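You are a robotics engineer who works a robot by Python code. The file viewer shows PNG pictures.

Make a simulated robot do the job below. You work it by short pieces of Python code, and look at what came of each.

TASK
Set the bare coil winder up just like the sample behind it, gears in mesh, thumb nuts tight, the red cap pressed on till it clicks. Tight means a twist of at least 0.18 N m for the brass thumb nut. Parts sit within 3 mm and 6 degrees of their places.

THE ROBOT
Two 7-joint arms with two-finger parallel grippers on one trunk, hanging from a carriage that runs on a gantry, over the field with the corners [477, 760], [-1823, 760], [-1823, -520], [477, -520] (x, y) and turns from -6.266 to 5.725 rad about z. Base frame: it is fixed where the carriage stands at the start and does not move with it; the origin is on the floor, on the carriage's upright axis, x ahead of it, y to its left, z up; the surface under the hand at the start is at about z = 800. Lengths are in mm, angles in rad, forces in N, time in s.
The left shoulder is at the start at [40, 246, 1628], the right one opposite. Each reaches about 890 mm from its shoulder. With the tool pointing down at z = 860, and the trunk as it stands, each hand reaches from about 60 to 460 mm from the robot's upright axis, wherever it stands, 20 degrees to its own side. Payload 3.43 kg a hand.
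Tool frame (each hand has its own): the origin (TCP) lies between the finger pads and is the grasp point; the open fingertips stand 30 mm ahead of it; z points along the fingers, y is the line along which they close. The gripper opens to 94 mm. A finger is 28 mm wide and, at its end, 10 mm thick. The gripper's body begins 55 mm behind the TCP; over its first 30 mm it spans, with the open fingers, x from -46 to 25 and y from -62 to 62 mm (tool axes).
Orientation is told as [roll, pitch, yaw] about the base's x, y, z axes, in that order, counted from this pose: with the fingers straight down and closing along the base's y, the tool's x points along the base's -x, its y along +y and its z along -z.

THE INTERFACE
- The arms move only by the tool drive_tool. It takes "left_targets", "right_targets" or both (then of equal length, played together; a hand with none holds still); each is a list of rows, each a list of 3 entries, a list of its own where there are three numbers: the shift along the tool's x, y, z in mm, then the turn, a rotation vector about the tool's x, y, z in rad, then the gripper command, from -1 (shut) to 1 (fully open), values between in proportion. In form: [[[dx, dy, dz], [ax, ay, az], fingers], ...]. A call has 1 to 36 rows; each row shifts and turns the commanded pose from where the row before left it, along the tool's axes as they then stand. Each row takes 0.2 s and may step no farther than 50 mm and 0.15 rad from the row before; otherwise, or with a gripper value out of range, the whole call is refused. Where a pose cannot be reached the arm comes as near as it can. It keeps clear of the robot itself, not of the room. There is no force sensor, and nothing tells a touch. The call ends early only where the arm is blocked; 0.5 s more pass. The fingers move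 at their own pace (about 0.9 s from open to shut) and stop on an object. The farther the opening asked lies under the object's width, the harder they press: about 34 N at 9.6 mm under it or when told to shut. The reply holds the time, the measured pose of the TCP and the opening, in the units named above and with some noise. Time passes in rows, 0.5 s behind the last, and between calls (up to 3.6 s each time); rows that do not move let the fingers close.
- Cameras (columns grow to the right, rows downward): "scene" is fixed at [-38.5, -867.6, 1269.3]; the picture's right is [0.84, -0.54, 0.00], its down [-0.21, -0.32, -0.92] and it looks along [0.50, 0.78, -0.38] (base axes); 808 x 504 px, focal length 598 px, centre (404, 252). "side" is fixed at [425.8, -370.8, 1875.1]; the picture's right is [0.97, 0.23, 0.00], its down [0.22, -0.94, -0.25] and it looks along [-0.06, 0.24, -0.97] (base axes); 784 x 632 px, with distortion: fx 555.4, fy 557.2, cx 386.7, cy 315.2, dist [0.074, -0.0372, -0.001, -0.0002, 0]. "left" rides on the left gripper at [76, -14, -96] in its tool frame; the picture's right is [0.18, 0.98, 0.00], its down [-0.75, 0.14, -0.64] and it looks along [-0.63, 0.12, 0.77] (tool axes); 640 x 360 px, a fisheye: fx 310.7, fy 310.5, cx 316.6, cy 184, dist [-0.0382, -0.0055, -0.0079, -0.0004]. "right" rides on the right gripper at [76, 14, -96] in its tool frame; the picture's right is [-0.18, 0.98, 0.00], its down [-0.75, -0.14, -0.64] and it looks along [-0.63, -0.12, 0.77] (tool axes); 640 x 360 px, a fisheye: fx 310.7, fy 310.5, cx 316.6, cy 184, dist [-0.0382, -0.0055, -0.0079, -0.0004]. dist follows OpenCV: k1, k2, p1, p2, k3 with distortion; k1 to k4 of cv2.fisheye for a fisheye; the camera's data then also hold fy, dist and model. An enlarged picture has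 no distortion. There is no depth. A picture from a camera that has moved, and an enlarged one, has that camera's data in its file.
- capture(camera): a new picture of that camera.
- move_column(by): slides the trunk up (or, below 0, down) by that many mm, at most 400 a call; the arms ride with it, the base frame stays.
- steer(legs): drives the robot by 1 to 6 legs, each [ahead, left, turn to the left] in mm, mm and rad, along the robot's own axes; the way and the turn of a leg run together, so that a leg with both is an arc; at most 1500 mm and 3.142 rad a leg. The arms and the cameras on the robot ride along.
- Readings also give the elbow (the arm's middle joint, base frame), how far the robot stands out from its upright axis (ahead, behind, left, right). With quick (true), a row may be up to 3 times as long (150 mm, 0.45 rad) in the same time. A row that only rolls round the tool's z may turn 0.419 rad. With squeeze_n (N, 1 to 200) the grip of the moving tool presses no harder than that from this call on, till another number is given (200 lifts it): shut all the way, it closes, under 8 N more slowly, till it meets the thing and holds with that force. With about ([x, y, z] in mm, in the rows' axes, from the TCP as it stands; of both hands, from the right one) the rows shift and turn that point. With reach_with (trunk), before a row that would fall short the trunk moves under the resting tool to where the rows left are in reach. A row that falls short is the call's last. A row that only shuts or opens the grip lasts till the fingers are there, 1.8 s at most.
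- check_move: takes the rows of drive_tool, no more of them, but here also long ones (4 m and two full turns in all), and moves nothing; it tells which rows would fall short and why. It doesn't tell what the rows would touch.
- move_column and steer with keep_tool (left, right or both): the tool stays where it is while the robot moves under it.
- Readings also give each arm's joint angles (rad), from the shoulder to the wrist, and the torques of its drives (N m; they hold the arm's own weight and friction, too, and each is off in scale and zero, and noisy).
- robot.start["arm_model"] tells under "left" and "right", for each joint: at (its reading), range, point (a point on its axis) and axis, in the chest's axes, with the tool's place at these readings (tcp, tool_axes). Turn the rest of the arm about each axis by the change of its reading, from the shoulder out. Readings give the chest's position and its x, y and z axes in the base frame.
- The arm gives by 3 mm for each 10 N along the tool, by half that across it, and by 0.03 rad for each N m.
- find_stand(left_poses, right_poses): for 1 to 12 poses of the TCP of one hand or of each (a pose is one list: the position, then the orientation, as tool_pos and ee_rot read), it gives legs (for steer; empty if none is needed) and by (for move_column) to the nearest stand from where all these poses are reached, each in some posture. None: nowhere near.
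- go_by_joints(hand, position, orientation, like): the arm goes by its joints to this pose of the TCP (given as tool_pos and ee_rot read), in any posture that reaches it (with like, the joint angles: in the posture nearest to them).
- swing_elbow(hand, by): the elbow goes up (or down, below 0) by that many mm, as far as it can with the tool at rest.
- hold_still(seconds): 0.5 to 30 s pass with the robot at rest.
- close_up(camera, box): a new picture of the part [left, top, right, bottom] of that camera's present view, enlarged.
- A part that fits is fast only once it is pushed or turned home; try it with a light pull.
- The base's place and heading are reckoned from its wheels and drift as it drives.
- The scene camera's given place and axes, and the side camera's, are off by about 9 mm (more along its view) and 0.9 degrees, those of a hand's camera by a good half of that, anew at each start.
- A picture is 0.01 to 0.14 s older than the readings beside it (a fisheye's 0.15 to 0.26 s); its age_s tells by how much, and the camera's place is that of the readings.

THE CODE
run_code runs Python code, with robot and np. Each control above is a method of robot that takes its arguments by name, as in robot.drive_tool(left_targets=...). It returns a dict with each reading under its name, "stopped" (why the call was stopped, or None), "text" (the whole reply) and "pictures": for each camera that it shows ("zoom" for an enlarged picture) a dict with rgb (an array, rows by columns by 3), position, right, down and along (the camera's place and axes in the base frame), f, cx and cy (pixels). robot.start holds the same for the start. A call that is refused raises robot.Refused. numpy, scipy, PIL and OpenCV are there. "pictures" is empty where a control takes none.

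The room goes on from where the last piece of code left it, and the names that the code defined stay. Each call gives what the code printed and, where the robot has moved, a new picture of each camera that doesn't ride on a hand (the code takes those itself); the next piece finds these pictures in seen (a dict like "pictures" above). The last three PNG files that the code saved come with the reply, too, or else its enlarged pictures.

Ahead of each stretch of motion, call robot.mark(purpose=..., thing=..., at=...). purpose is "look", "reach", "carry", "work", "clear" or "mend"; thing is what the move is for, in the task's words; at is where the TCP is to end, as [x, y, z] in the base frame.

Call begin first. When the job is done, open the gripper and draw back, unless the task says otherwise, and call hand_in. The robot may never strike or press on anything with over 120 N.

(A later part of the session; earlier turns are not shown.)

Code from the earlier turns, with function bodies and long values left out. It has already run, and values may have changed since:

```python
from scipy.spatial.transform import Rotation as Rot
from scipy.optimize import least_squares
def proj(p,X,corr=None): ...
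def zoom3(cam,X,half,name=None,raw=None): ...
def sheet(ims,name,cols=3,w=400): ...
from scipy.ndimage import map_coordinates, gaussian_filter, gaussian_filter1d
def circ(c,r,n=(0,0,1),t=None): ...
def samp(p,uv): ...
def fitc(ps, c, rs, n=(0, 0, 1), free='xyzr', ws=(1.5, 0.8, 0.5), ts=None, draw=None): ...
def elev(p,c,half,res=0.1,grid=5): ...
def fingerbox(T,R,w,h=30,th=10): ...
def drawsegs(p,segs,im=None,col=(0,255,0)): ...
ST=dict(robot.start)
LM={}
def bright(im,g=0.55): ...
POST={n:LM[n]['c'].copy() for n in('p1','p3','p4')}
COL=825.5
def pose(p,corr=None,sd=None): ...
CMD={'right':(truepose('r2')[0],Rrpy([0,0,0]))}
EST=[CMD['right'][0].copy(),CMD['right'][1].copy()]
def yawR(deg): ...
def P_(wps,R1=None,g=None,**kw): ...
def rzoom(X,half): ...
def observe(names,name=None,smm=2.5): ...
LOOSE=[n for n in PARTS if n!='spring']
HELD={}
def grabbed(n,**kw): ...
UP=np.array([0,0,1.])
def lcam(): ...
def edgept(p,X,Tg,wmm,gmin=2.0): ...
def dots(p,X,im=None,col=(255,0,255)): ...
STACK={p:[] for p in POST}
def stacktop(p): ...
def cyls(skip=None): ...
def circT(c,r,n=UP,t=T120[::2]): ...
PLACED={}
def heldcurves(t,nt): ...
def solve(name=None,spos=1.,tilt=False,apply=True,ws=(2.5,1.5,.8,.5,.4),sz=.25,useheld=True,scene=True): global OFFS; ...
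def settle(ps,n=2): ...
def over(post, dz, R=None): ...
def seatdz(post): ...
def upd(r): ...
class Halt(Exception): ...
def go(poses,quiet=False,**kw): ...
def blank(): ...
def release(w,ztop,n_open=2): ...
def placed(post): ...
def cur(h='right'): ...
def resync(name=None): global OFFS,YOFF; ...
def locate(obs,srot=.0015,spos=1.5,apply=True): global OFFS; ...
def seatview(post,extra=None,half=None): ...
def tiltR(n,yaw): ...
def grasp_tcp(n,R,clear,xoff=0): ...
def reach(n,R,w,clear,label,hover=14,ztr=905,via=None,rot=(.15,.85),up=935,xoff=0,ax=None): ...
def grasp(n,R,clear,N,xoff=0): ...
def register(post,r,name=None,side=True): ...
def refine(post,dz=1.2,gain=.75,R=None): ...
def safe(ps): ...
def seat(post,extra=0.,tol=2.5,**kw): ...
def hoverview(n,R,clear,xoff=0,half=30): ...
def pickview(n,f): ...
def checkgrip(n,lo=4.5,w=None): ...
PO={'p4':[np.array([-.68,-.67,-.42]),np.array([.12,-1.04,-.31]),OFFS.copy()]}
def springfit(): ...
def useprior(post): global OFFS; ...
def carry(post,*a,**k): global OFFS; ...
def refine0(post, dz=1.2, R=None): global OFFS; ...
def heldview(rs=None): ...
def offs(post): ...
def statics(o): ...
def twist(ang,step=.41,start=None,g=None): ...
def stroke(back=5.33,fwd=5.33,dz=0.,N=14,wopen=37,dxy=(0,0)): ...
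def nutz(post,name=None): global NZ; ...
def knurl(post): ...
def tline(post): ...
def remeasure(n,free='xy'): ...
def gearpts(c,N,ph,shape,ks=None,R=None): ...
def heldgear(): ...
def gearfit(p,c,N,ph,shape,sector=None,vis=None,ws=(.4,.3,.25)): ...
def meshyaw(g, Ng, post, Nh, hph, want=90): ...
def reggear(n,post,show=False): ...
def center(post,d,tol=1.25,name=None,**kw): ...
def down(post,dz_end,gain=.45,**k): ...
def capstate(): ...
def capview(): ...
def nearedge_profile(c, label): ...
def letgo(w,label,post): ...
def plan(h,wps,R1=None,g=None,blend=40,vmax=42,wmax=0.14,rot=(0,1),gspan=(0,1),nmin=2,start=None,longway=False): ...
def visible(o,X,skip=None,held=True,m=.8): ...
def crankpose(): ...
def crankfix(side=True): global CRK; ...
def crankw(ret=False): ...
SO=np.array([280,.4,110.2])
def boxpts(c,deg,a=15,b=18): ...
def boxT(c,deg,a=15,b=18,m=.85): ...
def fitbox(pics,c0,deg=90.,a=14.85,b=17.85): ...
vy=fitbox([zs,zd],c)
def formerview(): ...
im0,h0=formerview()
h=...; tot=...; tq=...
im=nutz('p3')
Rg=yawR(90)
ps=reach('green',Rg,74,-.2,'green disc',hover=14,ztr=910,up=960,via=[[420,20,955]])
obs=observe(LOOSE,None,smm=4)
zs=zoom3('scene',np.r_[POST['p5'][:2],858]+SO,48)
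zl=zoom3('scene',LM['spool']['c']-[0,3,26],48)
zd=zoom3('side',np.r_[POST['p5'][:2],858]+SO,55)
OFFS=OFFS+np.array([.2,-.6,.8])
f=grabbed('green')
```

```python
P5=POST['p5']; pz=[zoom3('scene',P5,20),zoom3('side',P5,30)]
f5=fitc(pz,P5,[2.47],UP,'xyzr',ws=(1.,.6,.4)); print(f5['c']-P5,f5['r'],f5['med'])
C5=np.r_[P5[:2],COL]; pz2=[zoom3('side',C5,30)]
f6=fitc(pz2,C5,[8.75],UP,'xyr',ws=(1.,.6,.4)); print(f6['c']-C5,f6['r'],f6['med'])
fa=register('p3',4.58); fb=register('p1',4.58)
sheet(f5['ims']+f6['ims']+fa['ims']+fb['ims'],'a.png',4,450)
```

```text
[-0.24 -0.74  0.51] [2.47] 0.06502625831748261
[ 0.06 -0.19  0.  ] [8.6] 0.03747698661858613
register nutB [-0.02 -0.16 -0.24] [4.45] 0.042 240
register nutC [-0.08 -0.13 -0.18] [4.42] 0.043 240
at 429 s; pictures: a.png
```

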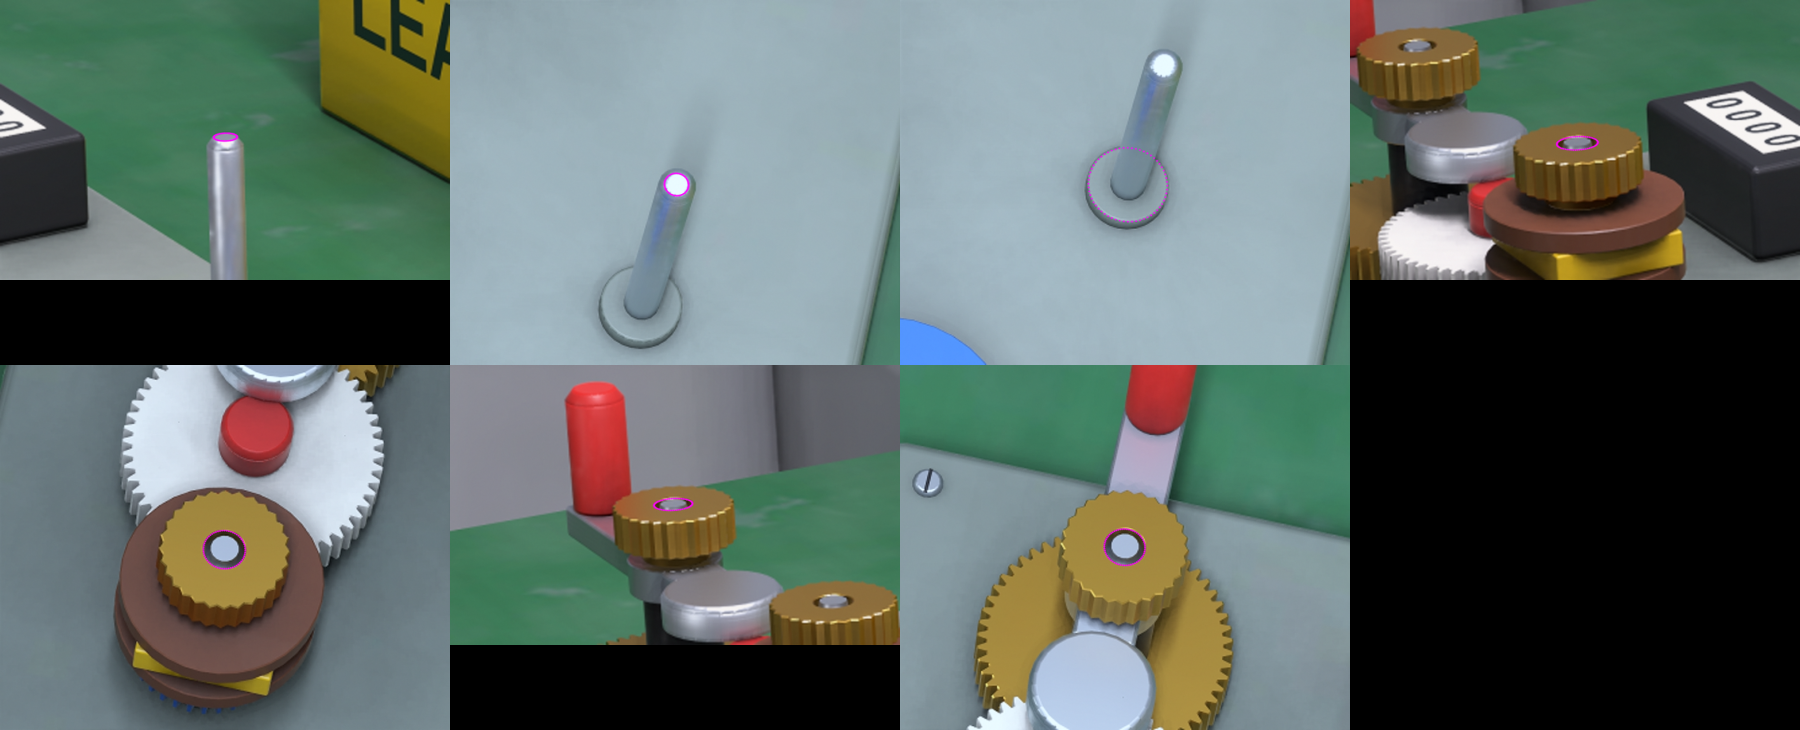

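```python
POST['p5']=np.array([453.9,73.7,891.8]); LM['p5']['c']=POST['p5'].copy()
PLACED['yellow'].pop('edge',None); PLACED['brownA'].pop('edge',None)
HELD['t']=HELD['t']+np.array([-.63,-.12,1.0])*.4
PO['p5']=[np.array([.5,-.9,1.0])]
ps=carry('p5',yawR(90),'green disc',gap=7,ztr=962,lift=925); print(len(ps)); safe(ps); go(ps)
d=solve('a.png',spos=1.5,sz=.6,tilt=True)
```

```text
20
rows 20 t 433.5 est [454.08  74.03 928.9 ] read-est [-0.18 -0.43  1.5 ] rot [-3.   -1.   -1.79] w 57.5 
  q [1.189, 0.696, -1.854, 1.958, -1.18, -0.468, 1.669] tau [15.6, 1.71, 6.72, 3.83, -0.06, -0.01, -0.12] chest z 1414.5
   right r [29.33  4.46] med 0.037 215; tilt [0.   0.01 1.  ];   scene r [29.72  4.49] med 0.062 195;
solve dT [-0.67 -0.27  0.17] sd [0.12 0.11 0.19] rot vs cmd mrad [-4.05  0.03 -3.58] {'label': (0, 21, None), 'onp4': (30, 30, 0.26), 'footp5': (8, 8, 0.2), 'on_brass': (3, 42, 0.14), 'on_red': (23, 23, 0.03), 'on_white': (11, 13, 0.1)} [-0.04 -0.02 -0.04 -0.  ]
  in hand [ 0.4   0.17 25.99] bottom - tip of p5 [-0.65 -0.46  7.28]
at 434 s; pictures: scene, side, a.png
```

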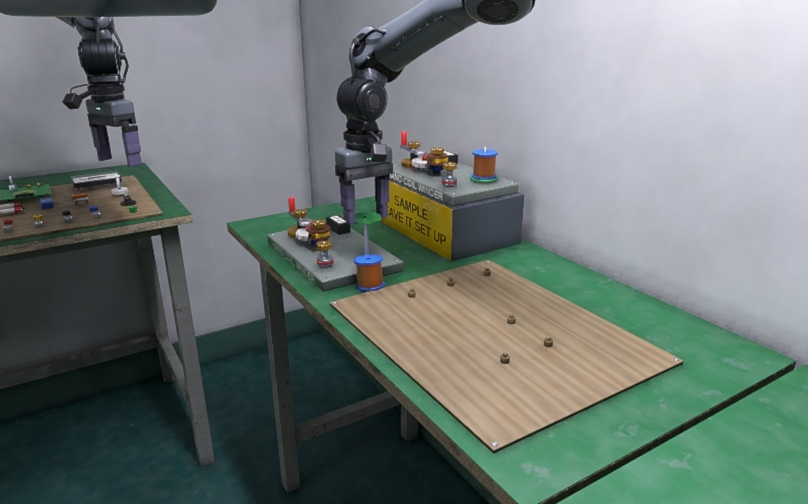

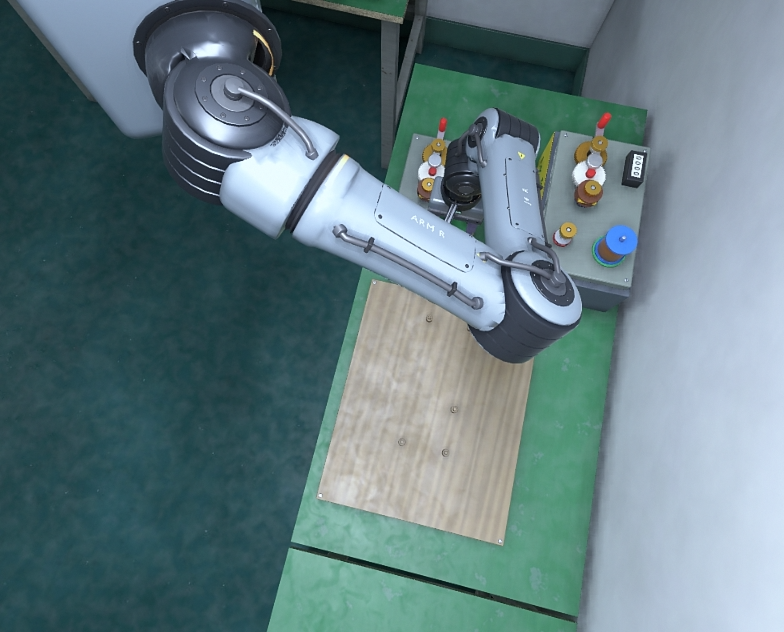

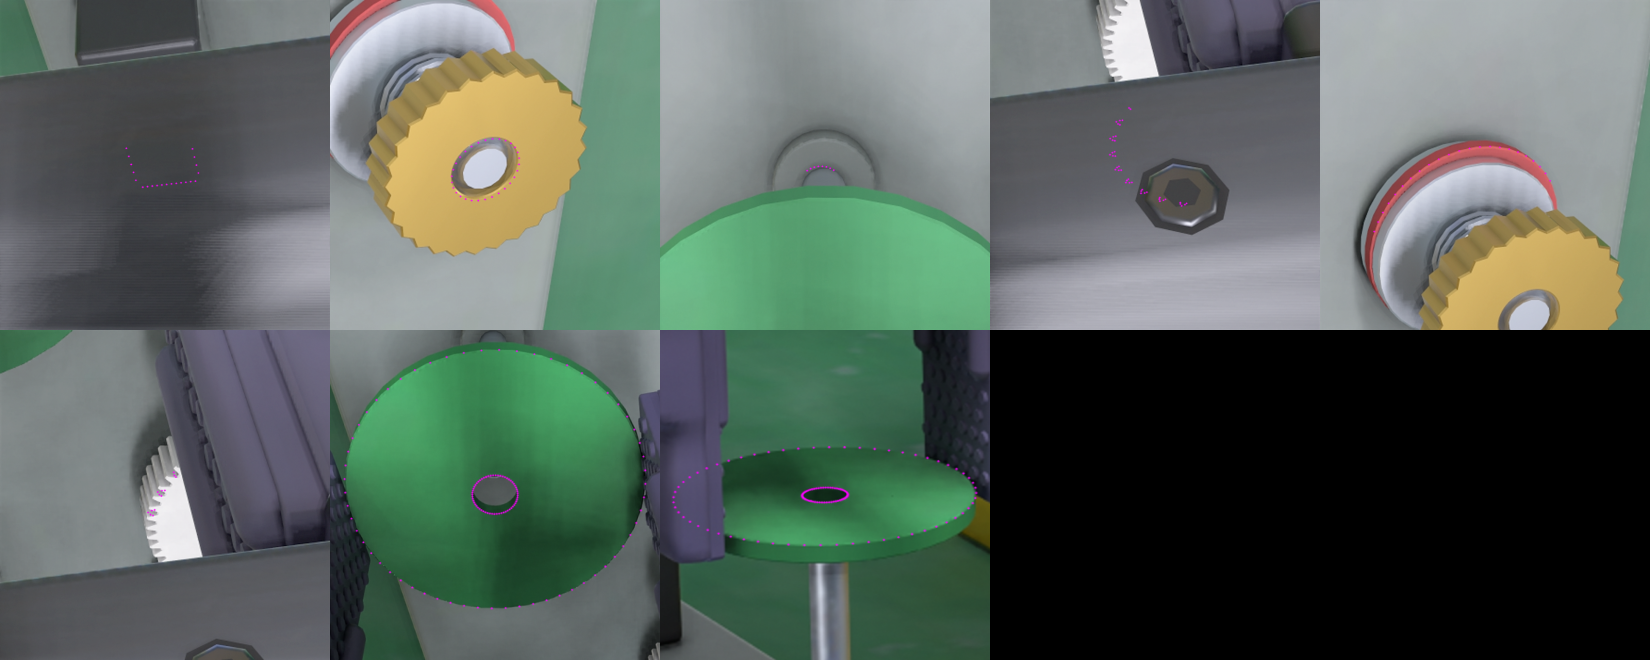

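```python
_st3=statics
def statics(o):
    G=_st3(o)
    for k in('label','on_brass','on_white','on_red','onp1','onp2'): G.pop(k,None)
    if not STACK['p5']:
        A=circT([454.,73.85,COL],8.65,t=np.radians(np.linspace(180,360,30))); G['collar']=(A[0],A[1],'p5'); G.pop('footp5',None)
    return G
d=solve('a.png',spos=2,sz=.6,ws=(3,2.5,1.5,.8,.5,.4))
```

```text
right r [29.3   4.45] med 0.039 216;   scene r [29.71  4.49] med 0.063 193;
solve dT [ 0.21 -0.13  0.87] sd [0.13 0.17 0.29] rot vs cmd mrad [-3.2  -0.67 -2.58] {'onp4': (30, 30, 0.08), 'collar': (23, 23, 0.17)} [ 0.01 -0.03 -0.   -0.04]
  in hand [-0.23  0.07 27.02] bottom - tip of p5 [-0.32  0.06  7.12]
at 434 s; pictures: a.png
```

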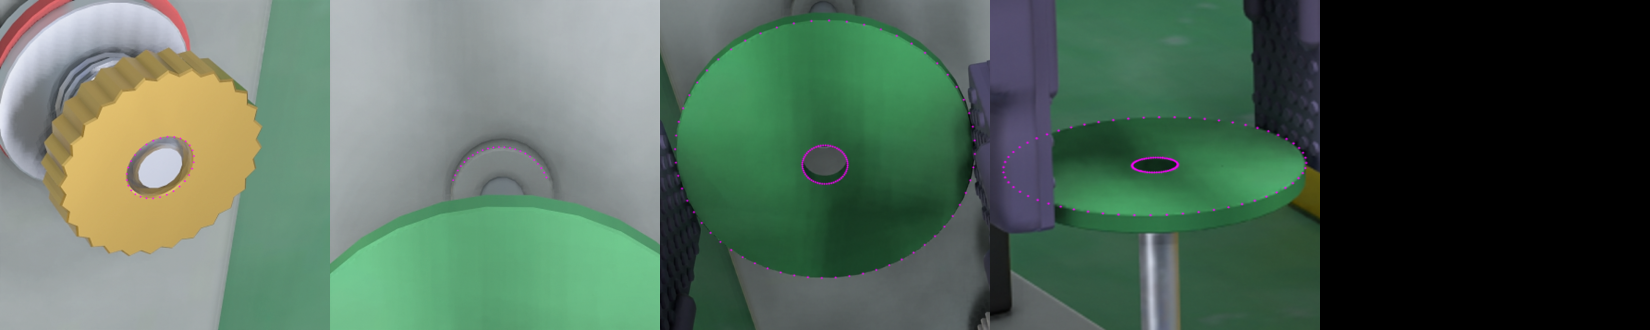

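```python
PO['p5']=[OFFS.copy()]
go(settle(down('p5',-5.0),1)); print('z over',cur()[0][2]-EST[0][2])
sheet(heldview(),'a.png',2,700)
zr=heldview
```

```text
rows 5 t 434.8 est [453.77  73.61 917.82] read-est [ 0.53 -0.11 -0.32] rot [-2.  -1.  -1.8] w 57.5 
  q [1.166, 0.689, -1.859, 1.923, -1.152, -0.478, 1.637] tau [15.66, 1.06, 6.81, 3.58, -0.28, 0.15, -0.04] chest z 1414.5
z over -0.3202863270718126
at 435 s; pictures: scene, side, a.png
```

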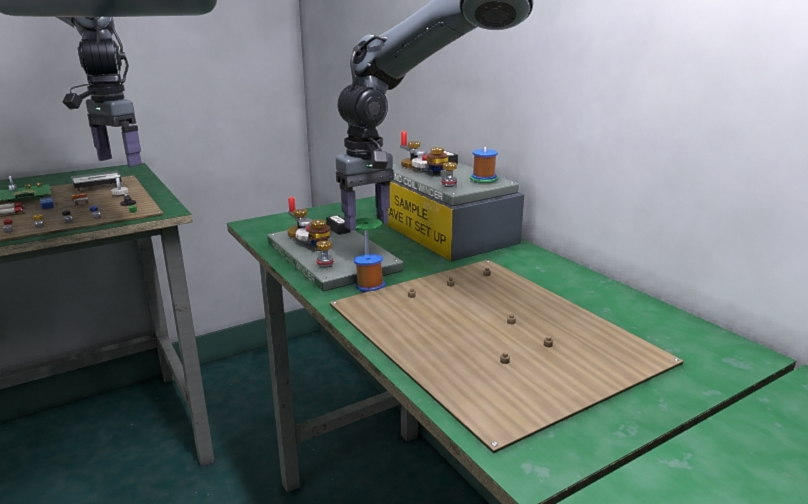

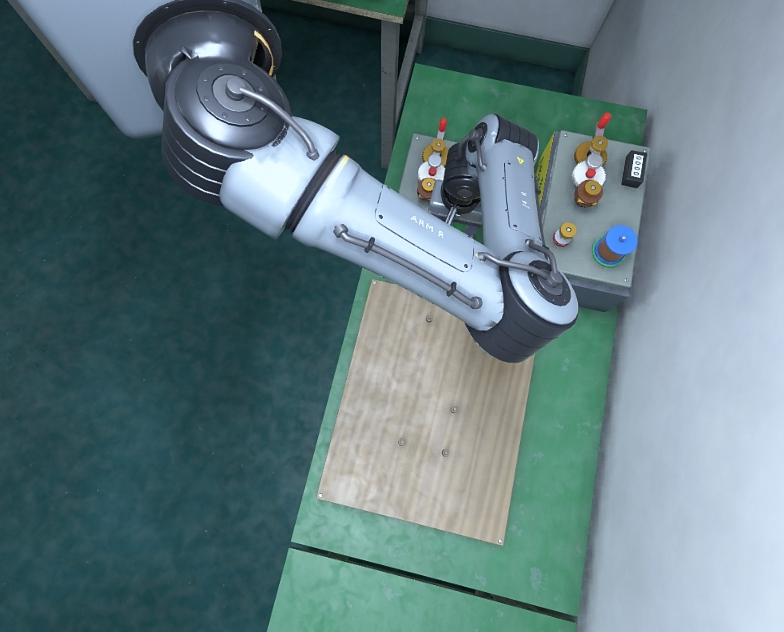

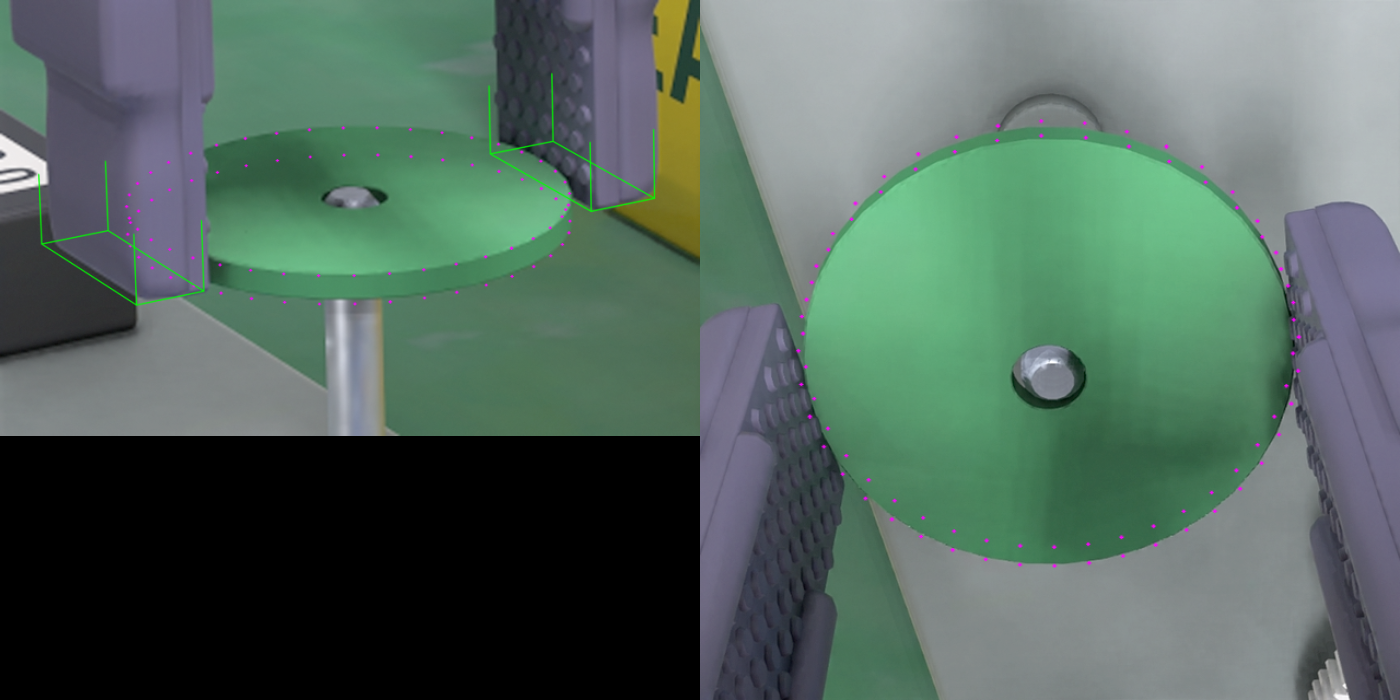

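```python
a=over('p5',seatdz('p5')-.2); a[:2]=EST[0][:2]
ps=settle(P_([a],CMD['right'][1],vmax=16),1); safe(ps); go(ps)
sheet([seatview('p5')]+heldview(),'a.png',3,620)
```

```text
rows 9 t 436.7 est [453.77  73.61 856.32] read-est [ 1.13 -1.51  1.48] rot [-3.   -1.   -1.79] w 57.3 
  q [1.059, 0.642, -1.89, 1.758, -1.007, -0.511, 1.492] tau [15.4, 2.12, 6.0, 4.08, -0.1, -0.03, -0.09] chest z 1414.5
at 437 s; pictures: scene, side, a.png
```

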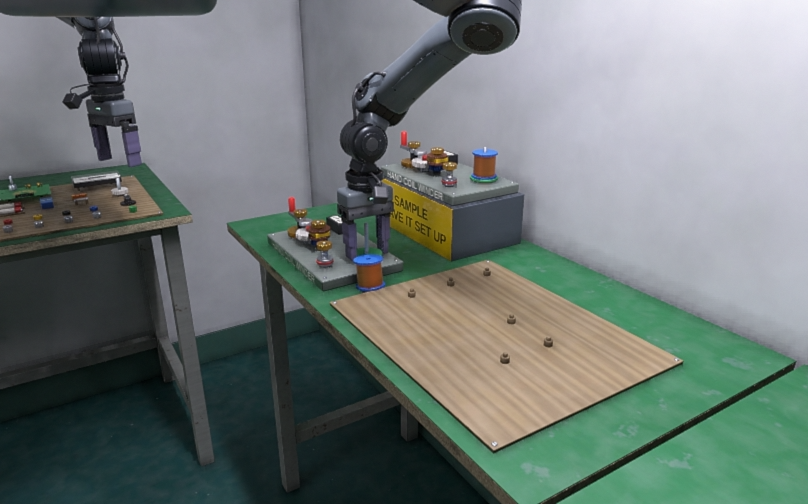

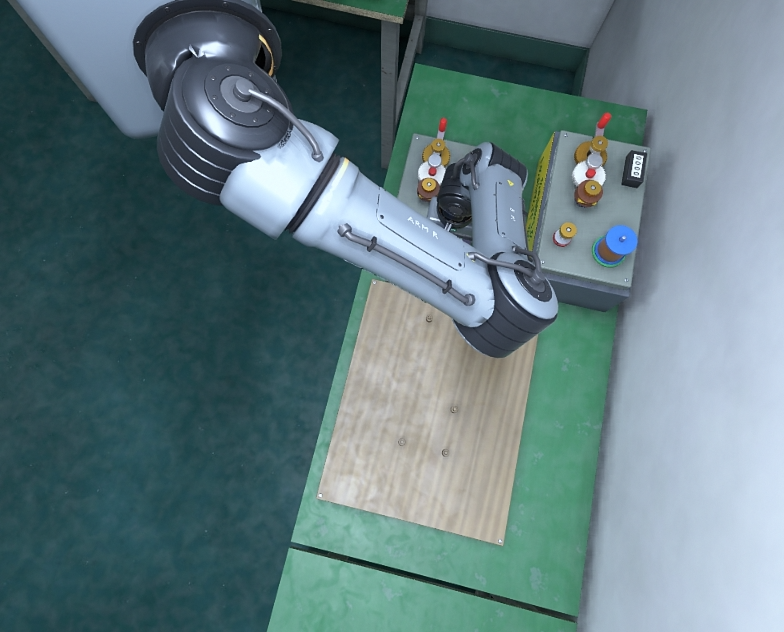

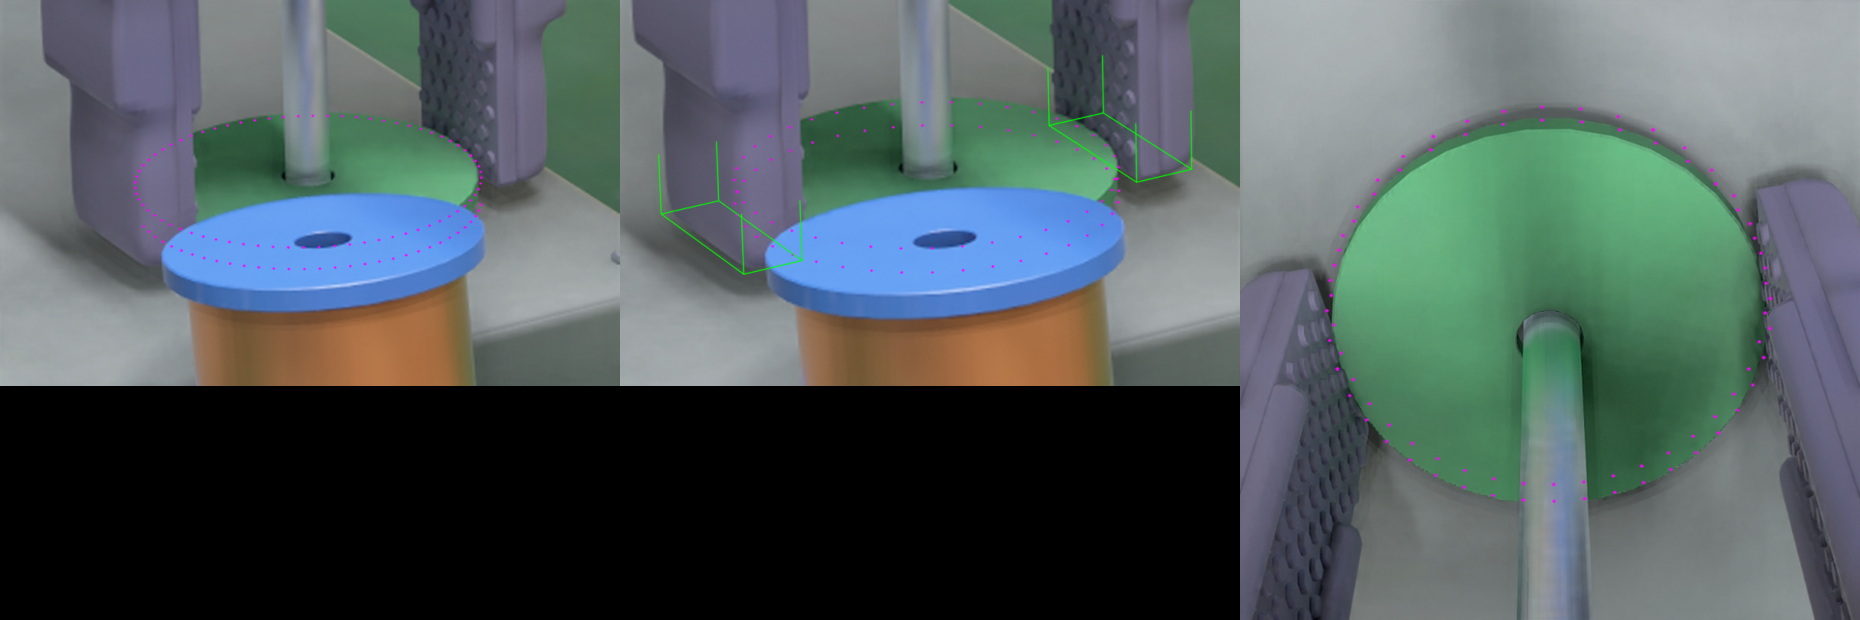

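```python
print(LM['spool']['n'].round(4).tolist())
Rg=tiltR(LM['spool']['n'],90)
letgo(68,'green disc','p5')
ps=reach('spool',Rg,68,37,'wire spool',hover=21,ztr=925,up=945,ax=LM['spool']['n'],rot=(.4,.85))
for p in ps: print(np.round(p[0]+OFFS,1),end=' ')
safe(ps); go(ps)
obs=observe(LOOSE,'b.png',smm=4); locate(obs,spos=2)
sheet([hoverview('spool',Rg,37,half=46)],'a.png',1,900)
```

```text
[-0.0034, 0.1221, 0.9925]
[453.8  73.6 863.7] [453.8  73.6 881.6] [453.7  73.5 910.1] [442.9  54.2 937.2] [425.6  23.3 928.2] [417.2   6.7 910.2] [415.5   1.9 895.3] [415.5   1.1 890. ] [415.5   1.1 890. ] [415.5   1.1 890. ] rows 10 t 439.6 est [415.47   1.14 890.05] read-est [2.13 1.26 0.65] rot [-3.61  1.44 -2.76] w 67.9 
  q [1.103, 0.749, -1.948, 1.991, -1.185, -0.578, 1.686] tau [12.69, 2.5, 5.3, 4.24, -0.28, 0.03, -0.1] chest z 1412.3
locate: dT [1.4  0.68 0.38] dR(read) [ 0.01 -0.02  0.  ] vs cmd [-3.6   1.42 -2.76] sd [0.19 0.8  1.91] {'spool': 0.0}
  true [416.87   1.82 890.43] OFFS [ 1.44 -0.62  2.42]
at 440 s; pictures: scene, side, b.png, a.png
```

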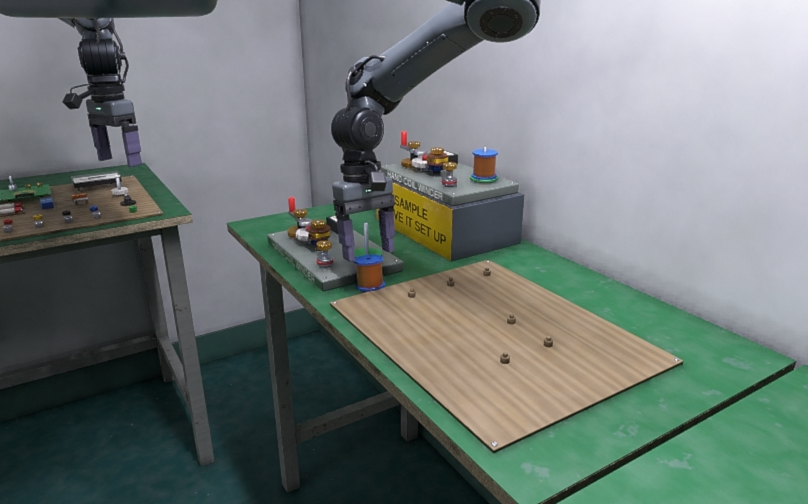

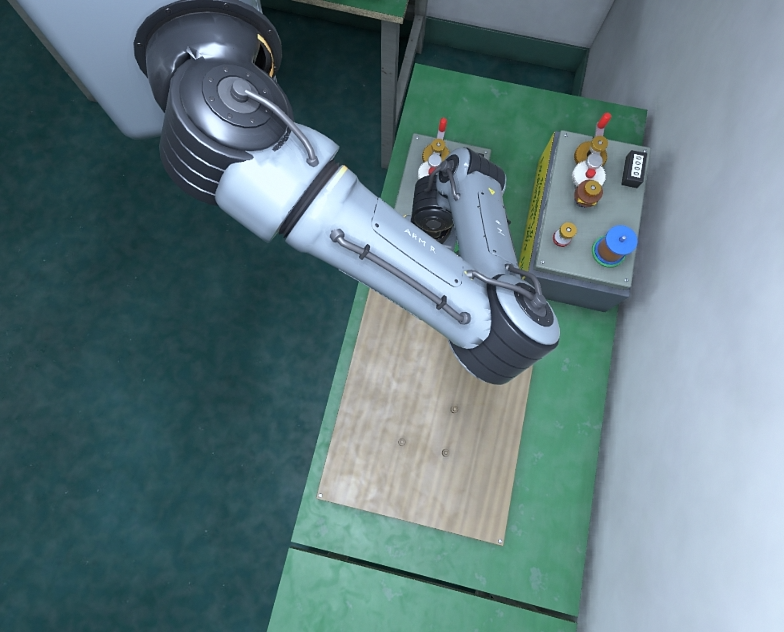

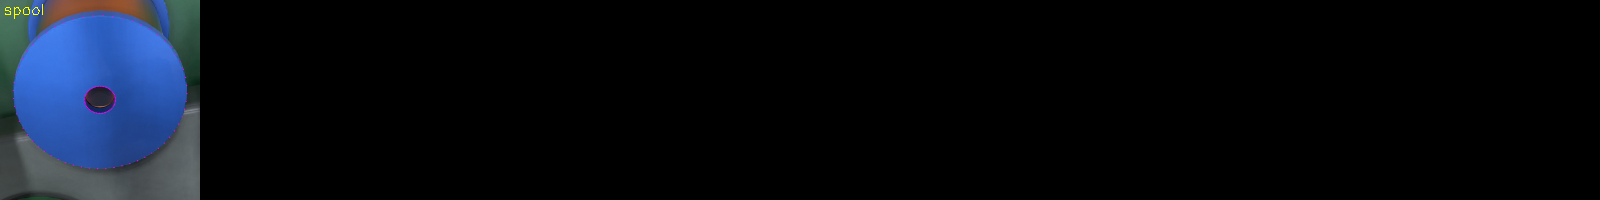

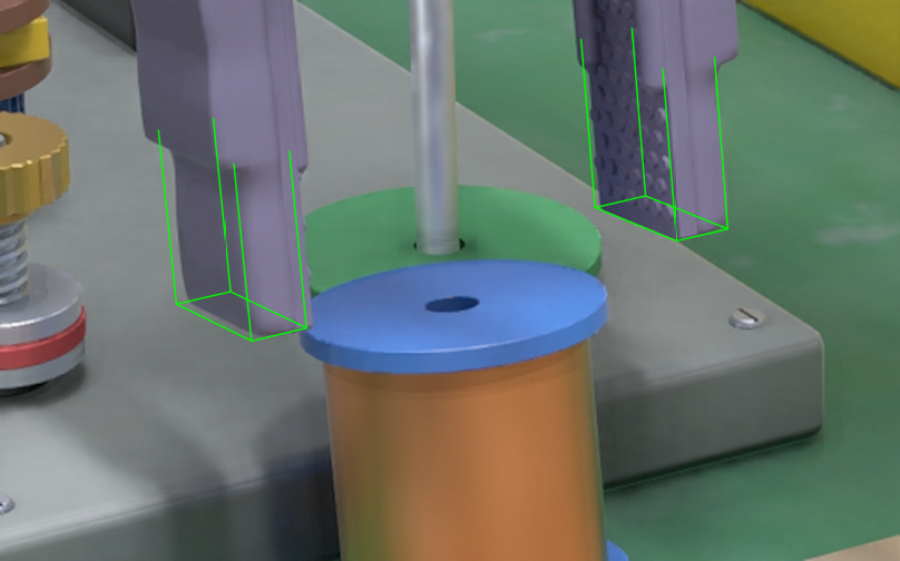

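```python
grasp('spool',Rg,37,24); checkgrip('spool')
f=grabbed('spool')
zs=zoom3('scene',LM['spool']['c']-[0,3,20],48)
sheet([drawsegs(zs,fingerbox(*EST,ST['right_grip_width']+1.8),bright(zs['rgb'],.7)),f['ims'][0]],'a.png',2,750)
```

```text
rows 5 t 442.6 est [415.54  -1.42 869.2 ] read-est [ 0.06 -0.78 -0.  ] rot [-3.62  0.45 -2.64] w 51.3 
  q [1.061, 0.74, -1.96, 1.937, -1.127, -0.599, 1.628] tau [12.8, 2.6, 5.11, 4.46, -0.34, 0.08, -0.1] chest z 1412.3
locate: dT [0. 0. 0.] dR(read) [0. 0. 0.] vs cmd [-3.62  0.45 -2.64] sd [0.4 0.4 0.4] {}
  true [415.54  -1.42 869.2 ] OFFS [ 1.44 -0.62  2.42]
in hand spool [-1.3   0.02 15.  ] r [25.9   4.61] n [-0. -0. -1.] med 0.041 234
at 443 s; pictures: scene, side, a.png
```

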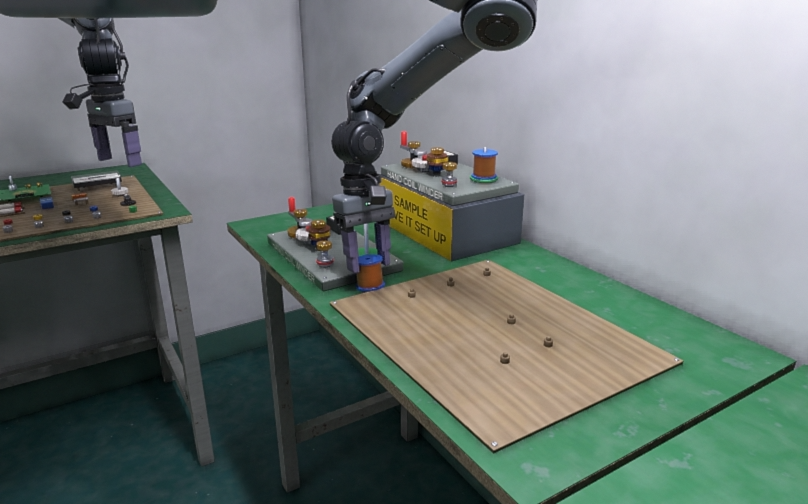

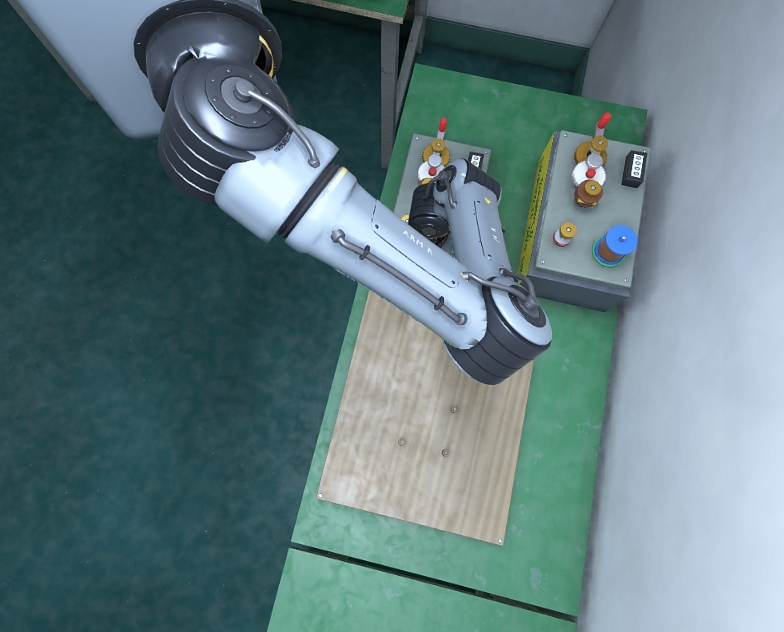

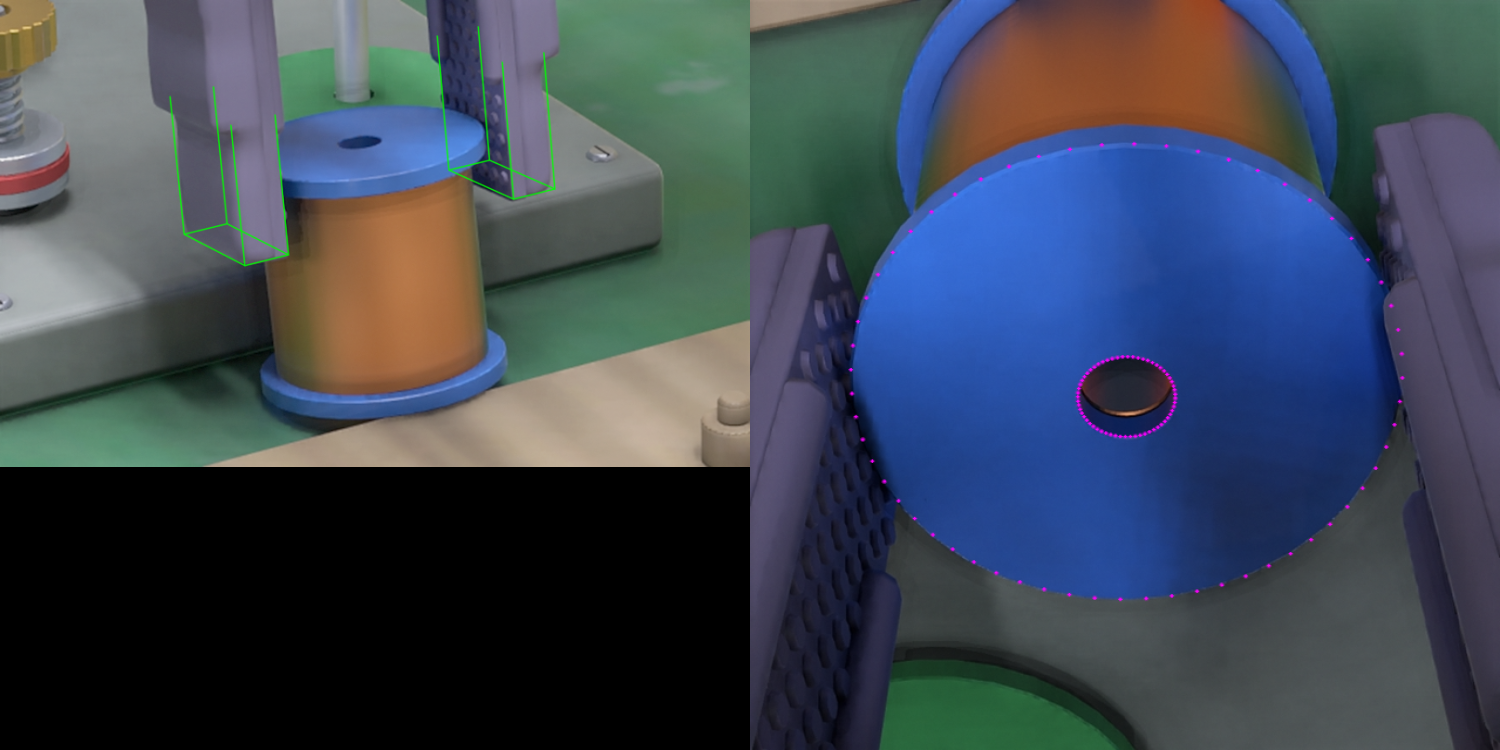

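```python
ps=carry('p5',yawR(90),'wire spool',gap=7,ztr=992,lift=985,rot=(.2,.7))
for p in ps: print(np.round(p[0]+OFFS,1),end=' ')
safe(ps); go(ps)
T,R=EST; top=T+R@HELD['t']
zs=zoom3('scene',top-[0,0,34],50); zr=rzoom(top-[0,0,26],50)
X=np.vstack([circ(top,25.9)[::3],circ(top-[0,0,52],25.9)[::3],circ(top-[0,0,48],25.9)[::3]])
sheet([dots(zs,X,bright(zs['rgb'],.7)),dots(zr,X,bright(zr['rgb'],.7))],'a.png',2,850)
```

```text
[414.1  -2.1 875.8] [414.1  -2.1 892.8] [414.1  -2.1 919.9] [414.3  -1.8 956.9] [424.9  18.1 987.2] [441.1  48.5 993.3] [451.7  68.3 984.9] [453.9  72.3 970.8] [453.9  72.4 965.8] [453.9  72.4 965.8] [453.9  72.4 965.8] rows 11 t 444.9 est [453.92  72.4  965.8 ] read-est [ 0.48 -1.9   1.1 ] rot [-3.01 -1.99 -5.79] w 51.3 
  q [1.307, 0.712, -1.892, 2.054, -1.218, -0.403, 1.763] tau [17.08, 1.29, 7.97, 3.85, -0.21, 0.08, -0.05] chest z 1412.9
at 445 s; pictures: scene, side, a.png
```

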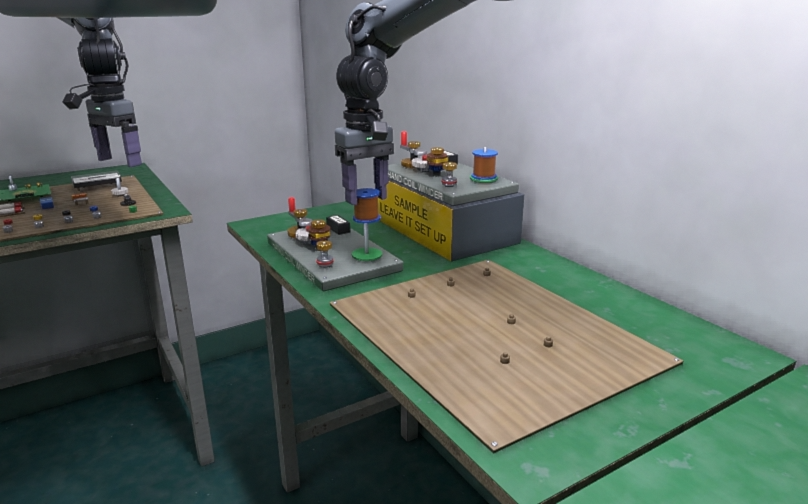

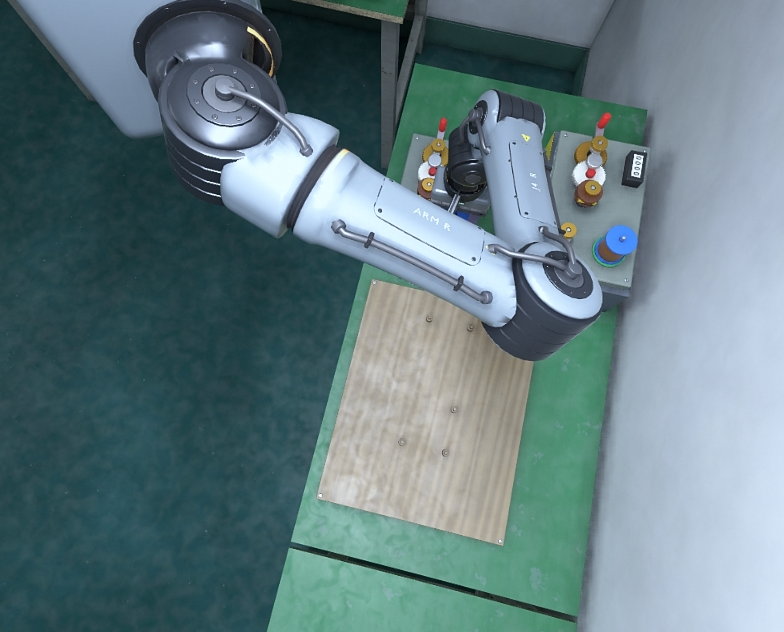

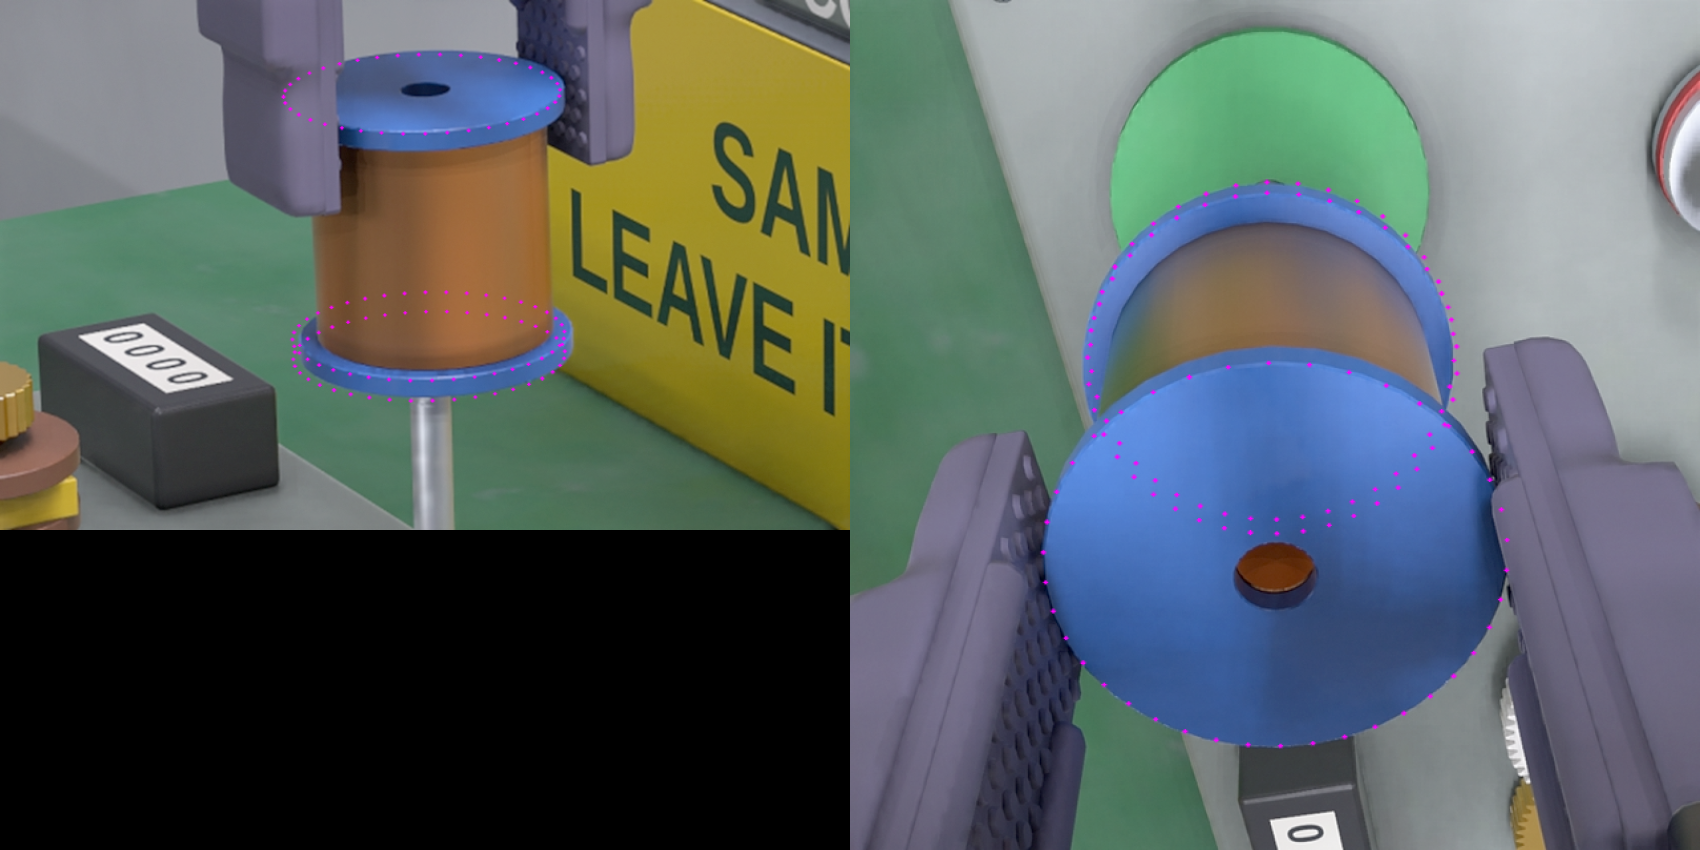

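```python
c0=np.r_[POST['p5'][:2],829.5]; zg=zoom3('scene',c0,36)
fg=fitc([zg],c0,[29.55],UP,'xyr',ws=(1.2,.7,.45)); print('green',fg['c']-c0,fg['r'],fg['med'])
fz=fitc([zg],np.r_[453.95,73.8,829.5],[29.55],UP,'zr',ws=(1.2,.7,.45)); print('green z',fz['c']-c0,fz['r'],fz['med'])
PLACED['green'].update(c=fz['c'],edge=circT(fz['c'],fz['r'][0]))
def statics(o):
    G=_st3(o)
    for k in('on_brass','on_white','on_red','onp1','onp2'): G.pop(k,None)
    return G
d=solve('b.png',spos=1.5,sz=.6,tilt=True,ws=(3,2.5,1.5,.8,.5,.4))
def spoolbot():
    T,R=EST; top=T+R@HELD['t']; b0=top-[0,0,52]
    zs=zoom3('scene',b0,32); zr=rzoom(b0,34); ts=np.radians(np.linspace(242-88,242+88,60)); tr=np.radians(np.linspace(270-85,270+85,60))
    v=b0.copy()
    for w in(1.6,1.,.6,.45):
        A=[circT(v,25.9,t=ts),circT(v,25.9,t=tr)]; E=[edgept(z,a[0],a[1],w) for z,a in zip((zs,zr),A)]
        def res(u): return np.concatenate([(((proj(z,circ(u[:3],u[3],t=t))-e[1])*e[2]).sum(1)/e[3])[e[0]] for z,t,e in zip((zs,zr),(ts,tr),E)]+[[(u[3]-25.85)/.5]])
        s=least_squares(res,np.r_[v,25.9],loss='cauchy',f_scale=.12); v=s.x[:3]
    print('bottom - top',v-top,'r',s.x[3],'med',np.median(np.abs(s.fun)),'bottom - tip',v-POST['p5'])
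    return v,[dots(z,circ(v,s.x[3],t=t),bright(z['rgb'],.7)) for z,t in zip((zs,zr),(ts,tr))]
vb,ims=spoolbot(); sheet(ims,'a.png',2,750)
```

```text
green [0.48 0.18 0.  ] [29.46] 0.04228071066914447
green z [0.05 0.1  0.14] [29.67] 0.06845412132469032
   right r [26.01  4.61] med 0.037 219; tilt [-0.02  0.01  1.  ];   scene r [26.16  4.55] med 0.059 189;
solve dT [-0.15 -1.07  0.11] sd [0.13 0.12 0.19] rot vs cmd mrad [-4.41 -1.32 -5.34] {'label': (32, 48, 0.03), 'onp4': (30, 30, 0.04), 'onp5': (36, 36, 0.27)} [-0.02  0.02 -0.01  0.04]
  in hand [-0.72  0.12 14.09] bottom - tip of p5 [-0.15 -1.94  8.01]
bottom - top [  0.7    0.13 -51.87] r 25.863578762363556 med 0.07928811333784715 bottom - tip [ 0.48 -1.59  8.15]
at 445 s; pictures: b.png, a.png
```

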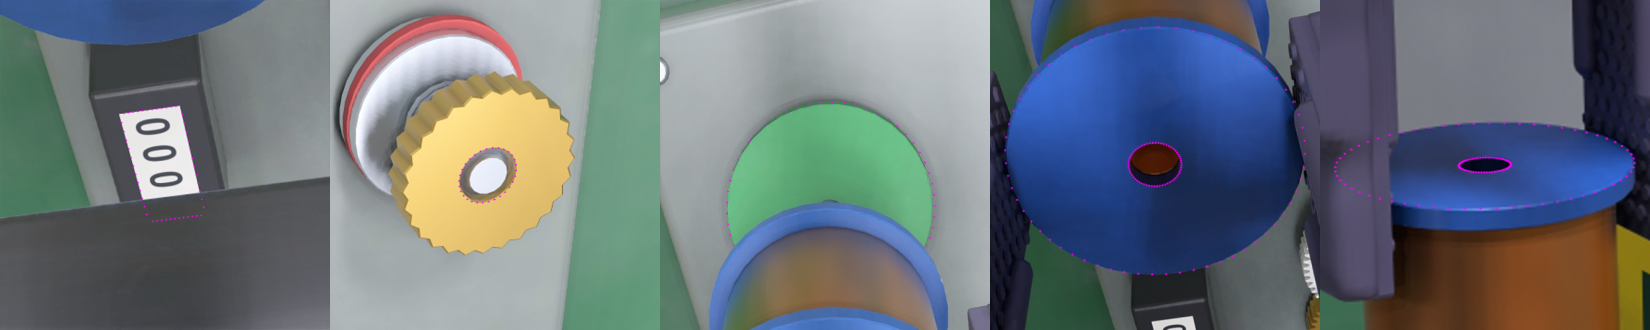

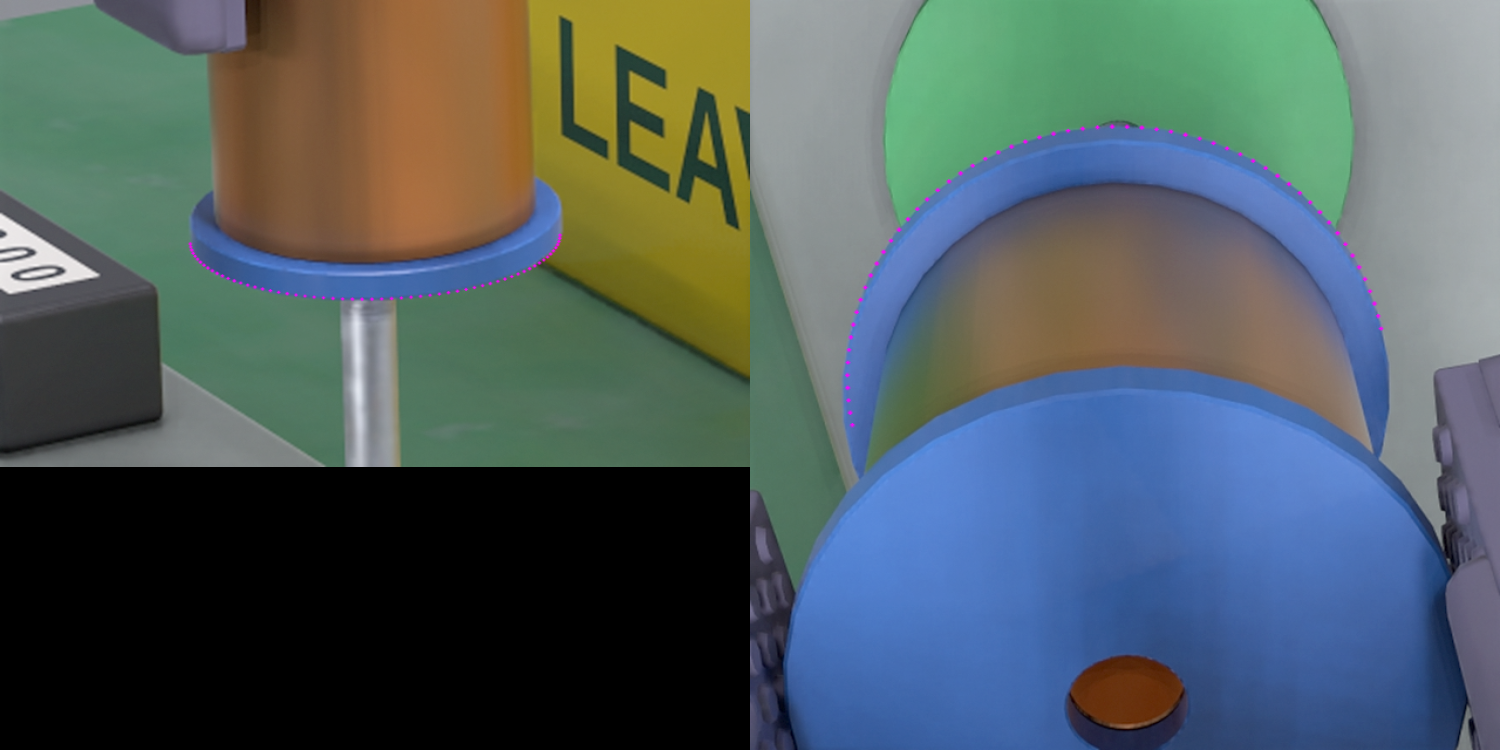

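```python
T,R=EST; top=T+R@HELD['t']; nw=(top-vb)/np.linalg.norm(top-vb); HELD['n']=R.T@nw
Rfix=Rot.from_rotvec(np.cross(nw,UP)).as_matrix()@CMD['right'][1]
go(refine('p5',1.2,.8,Rfix))
d=solve(None,spos=1.2,sz=.2); vb,ims=spoolbot(); sheet(ims,'a.png',2,600)
```

```text
rows 5 t 446.0 est [454.1   72.72 959.09] read-est [ 0.7  -0.92  0.71] rot [-0.51  1.59 -2.82] w 51.3 
  q [1.295, 0.707, -1.89, 2.026, -1.203, -0.389, 1.737] tau [16.51, 0.83, 7.88, 3.7, -0.11, 0.08, -0.07] chest z 1412.9
   right r [25.72  4.57] med 0.034 218;   scene r [26.01  4.51] med 0.056 188;
solve dT [0.5  0.67 0.56] sd [0.12 0.12 0.14] rot vs cmd mrad [-0.88  1.47 -4.04] {'label': (28, 48, 0.03), 'onp4': (30, 30, 0.02), 'onp5': (35, 35, 0.24)} [ 0.02  0.    0.02 -0.02]
  in hand [-0.76  0.15 14.16] bottom - tip of p5 [0.21 0.59 1.69]
bottom - top [ -0.04   0.19 -51.74] r 25.91197414735462 med 0.032521982327649454 bottom - tip [0.31 0.59 1.95]
at 446 s; pictures: scene, side, a.png
```

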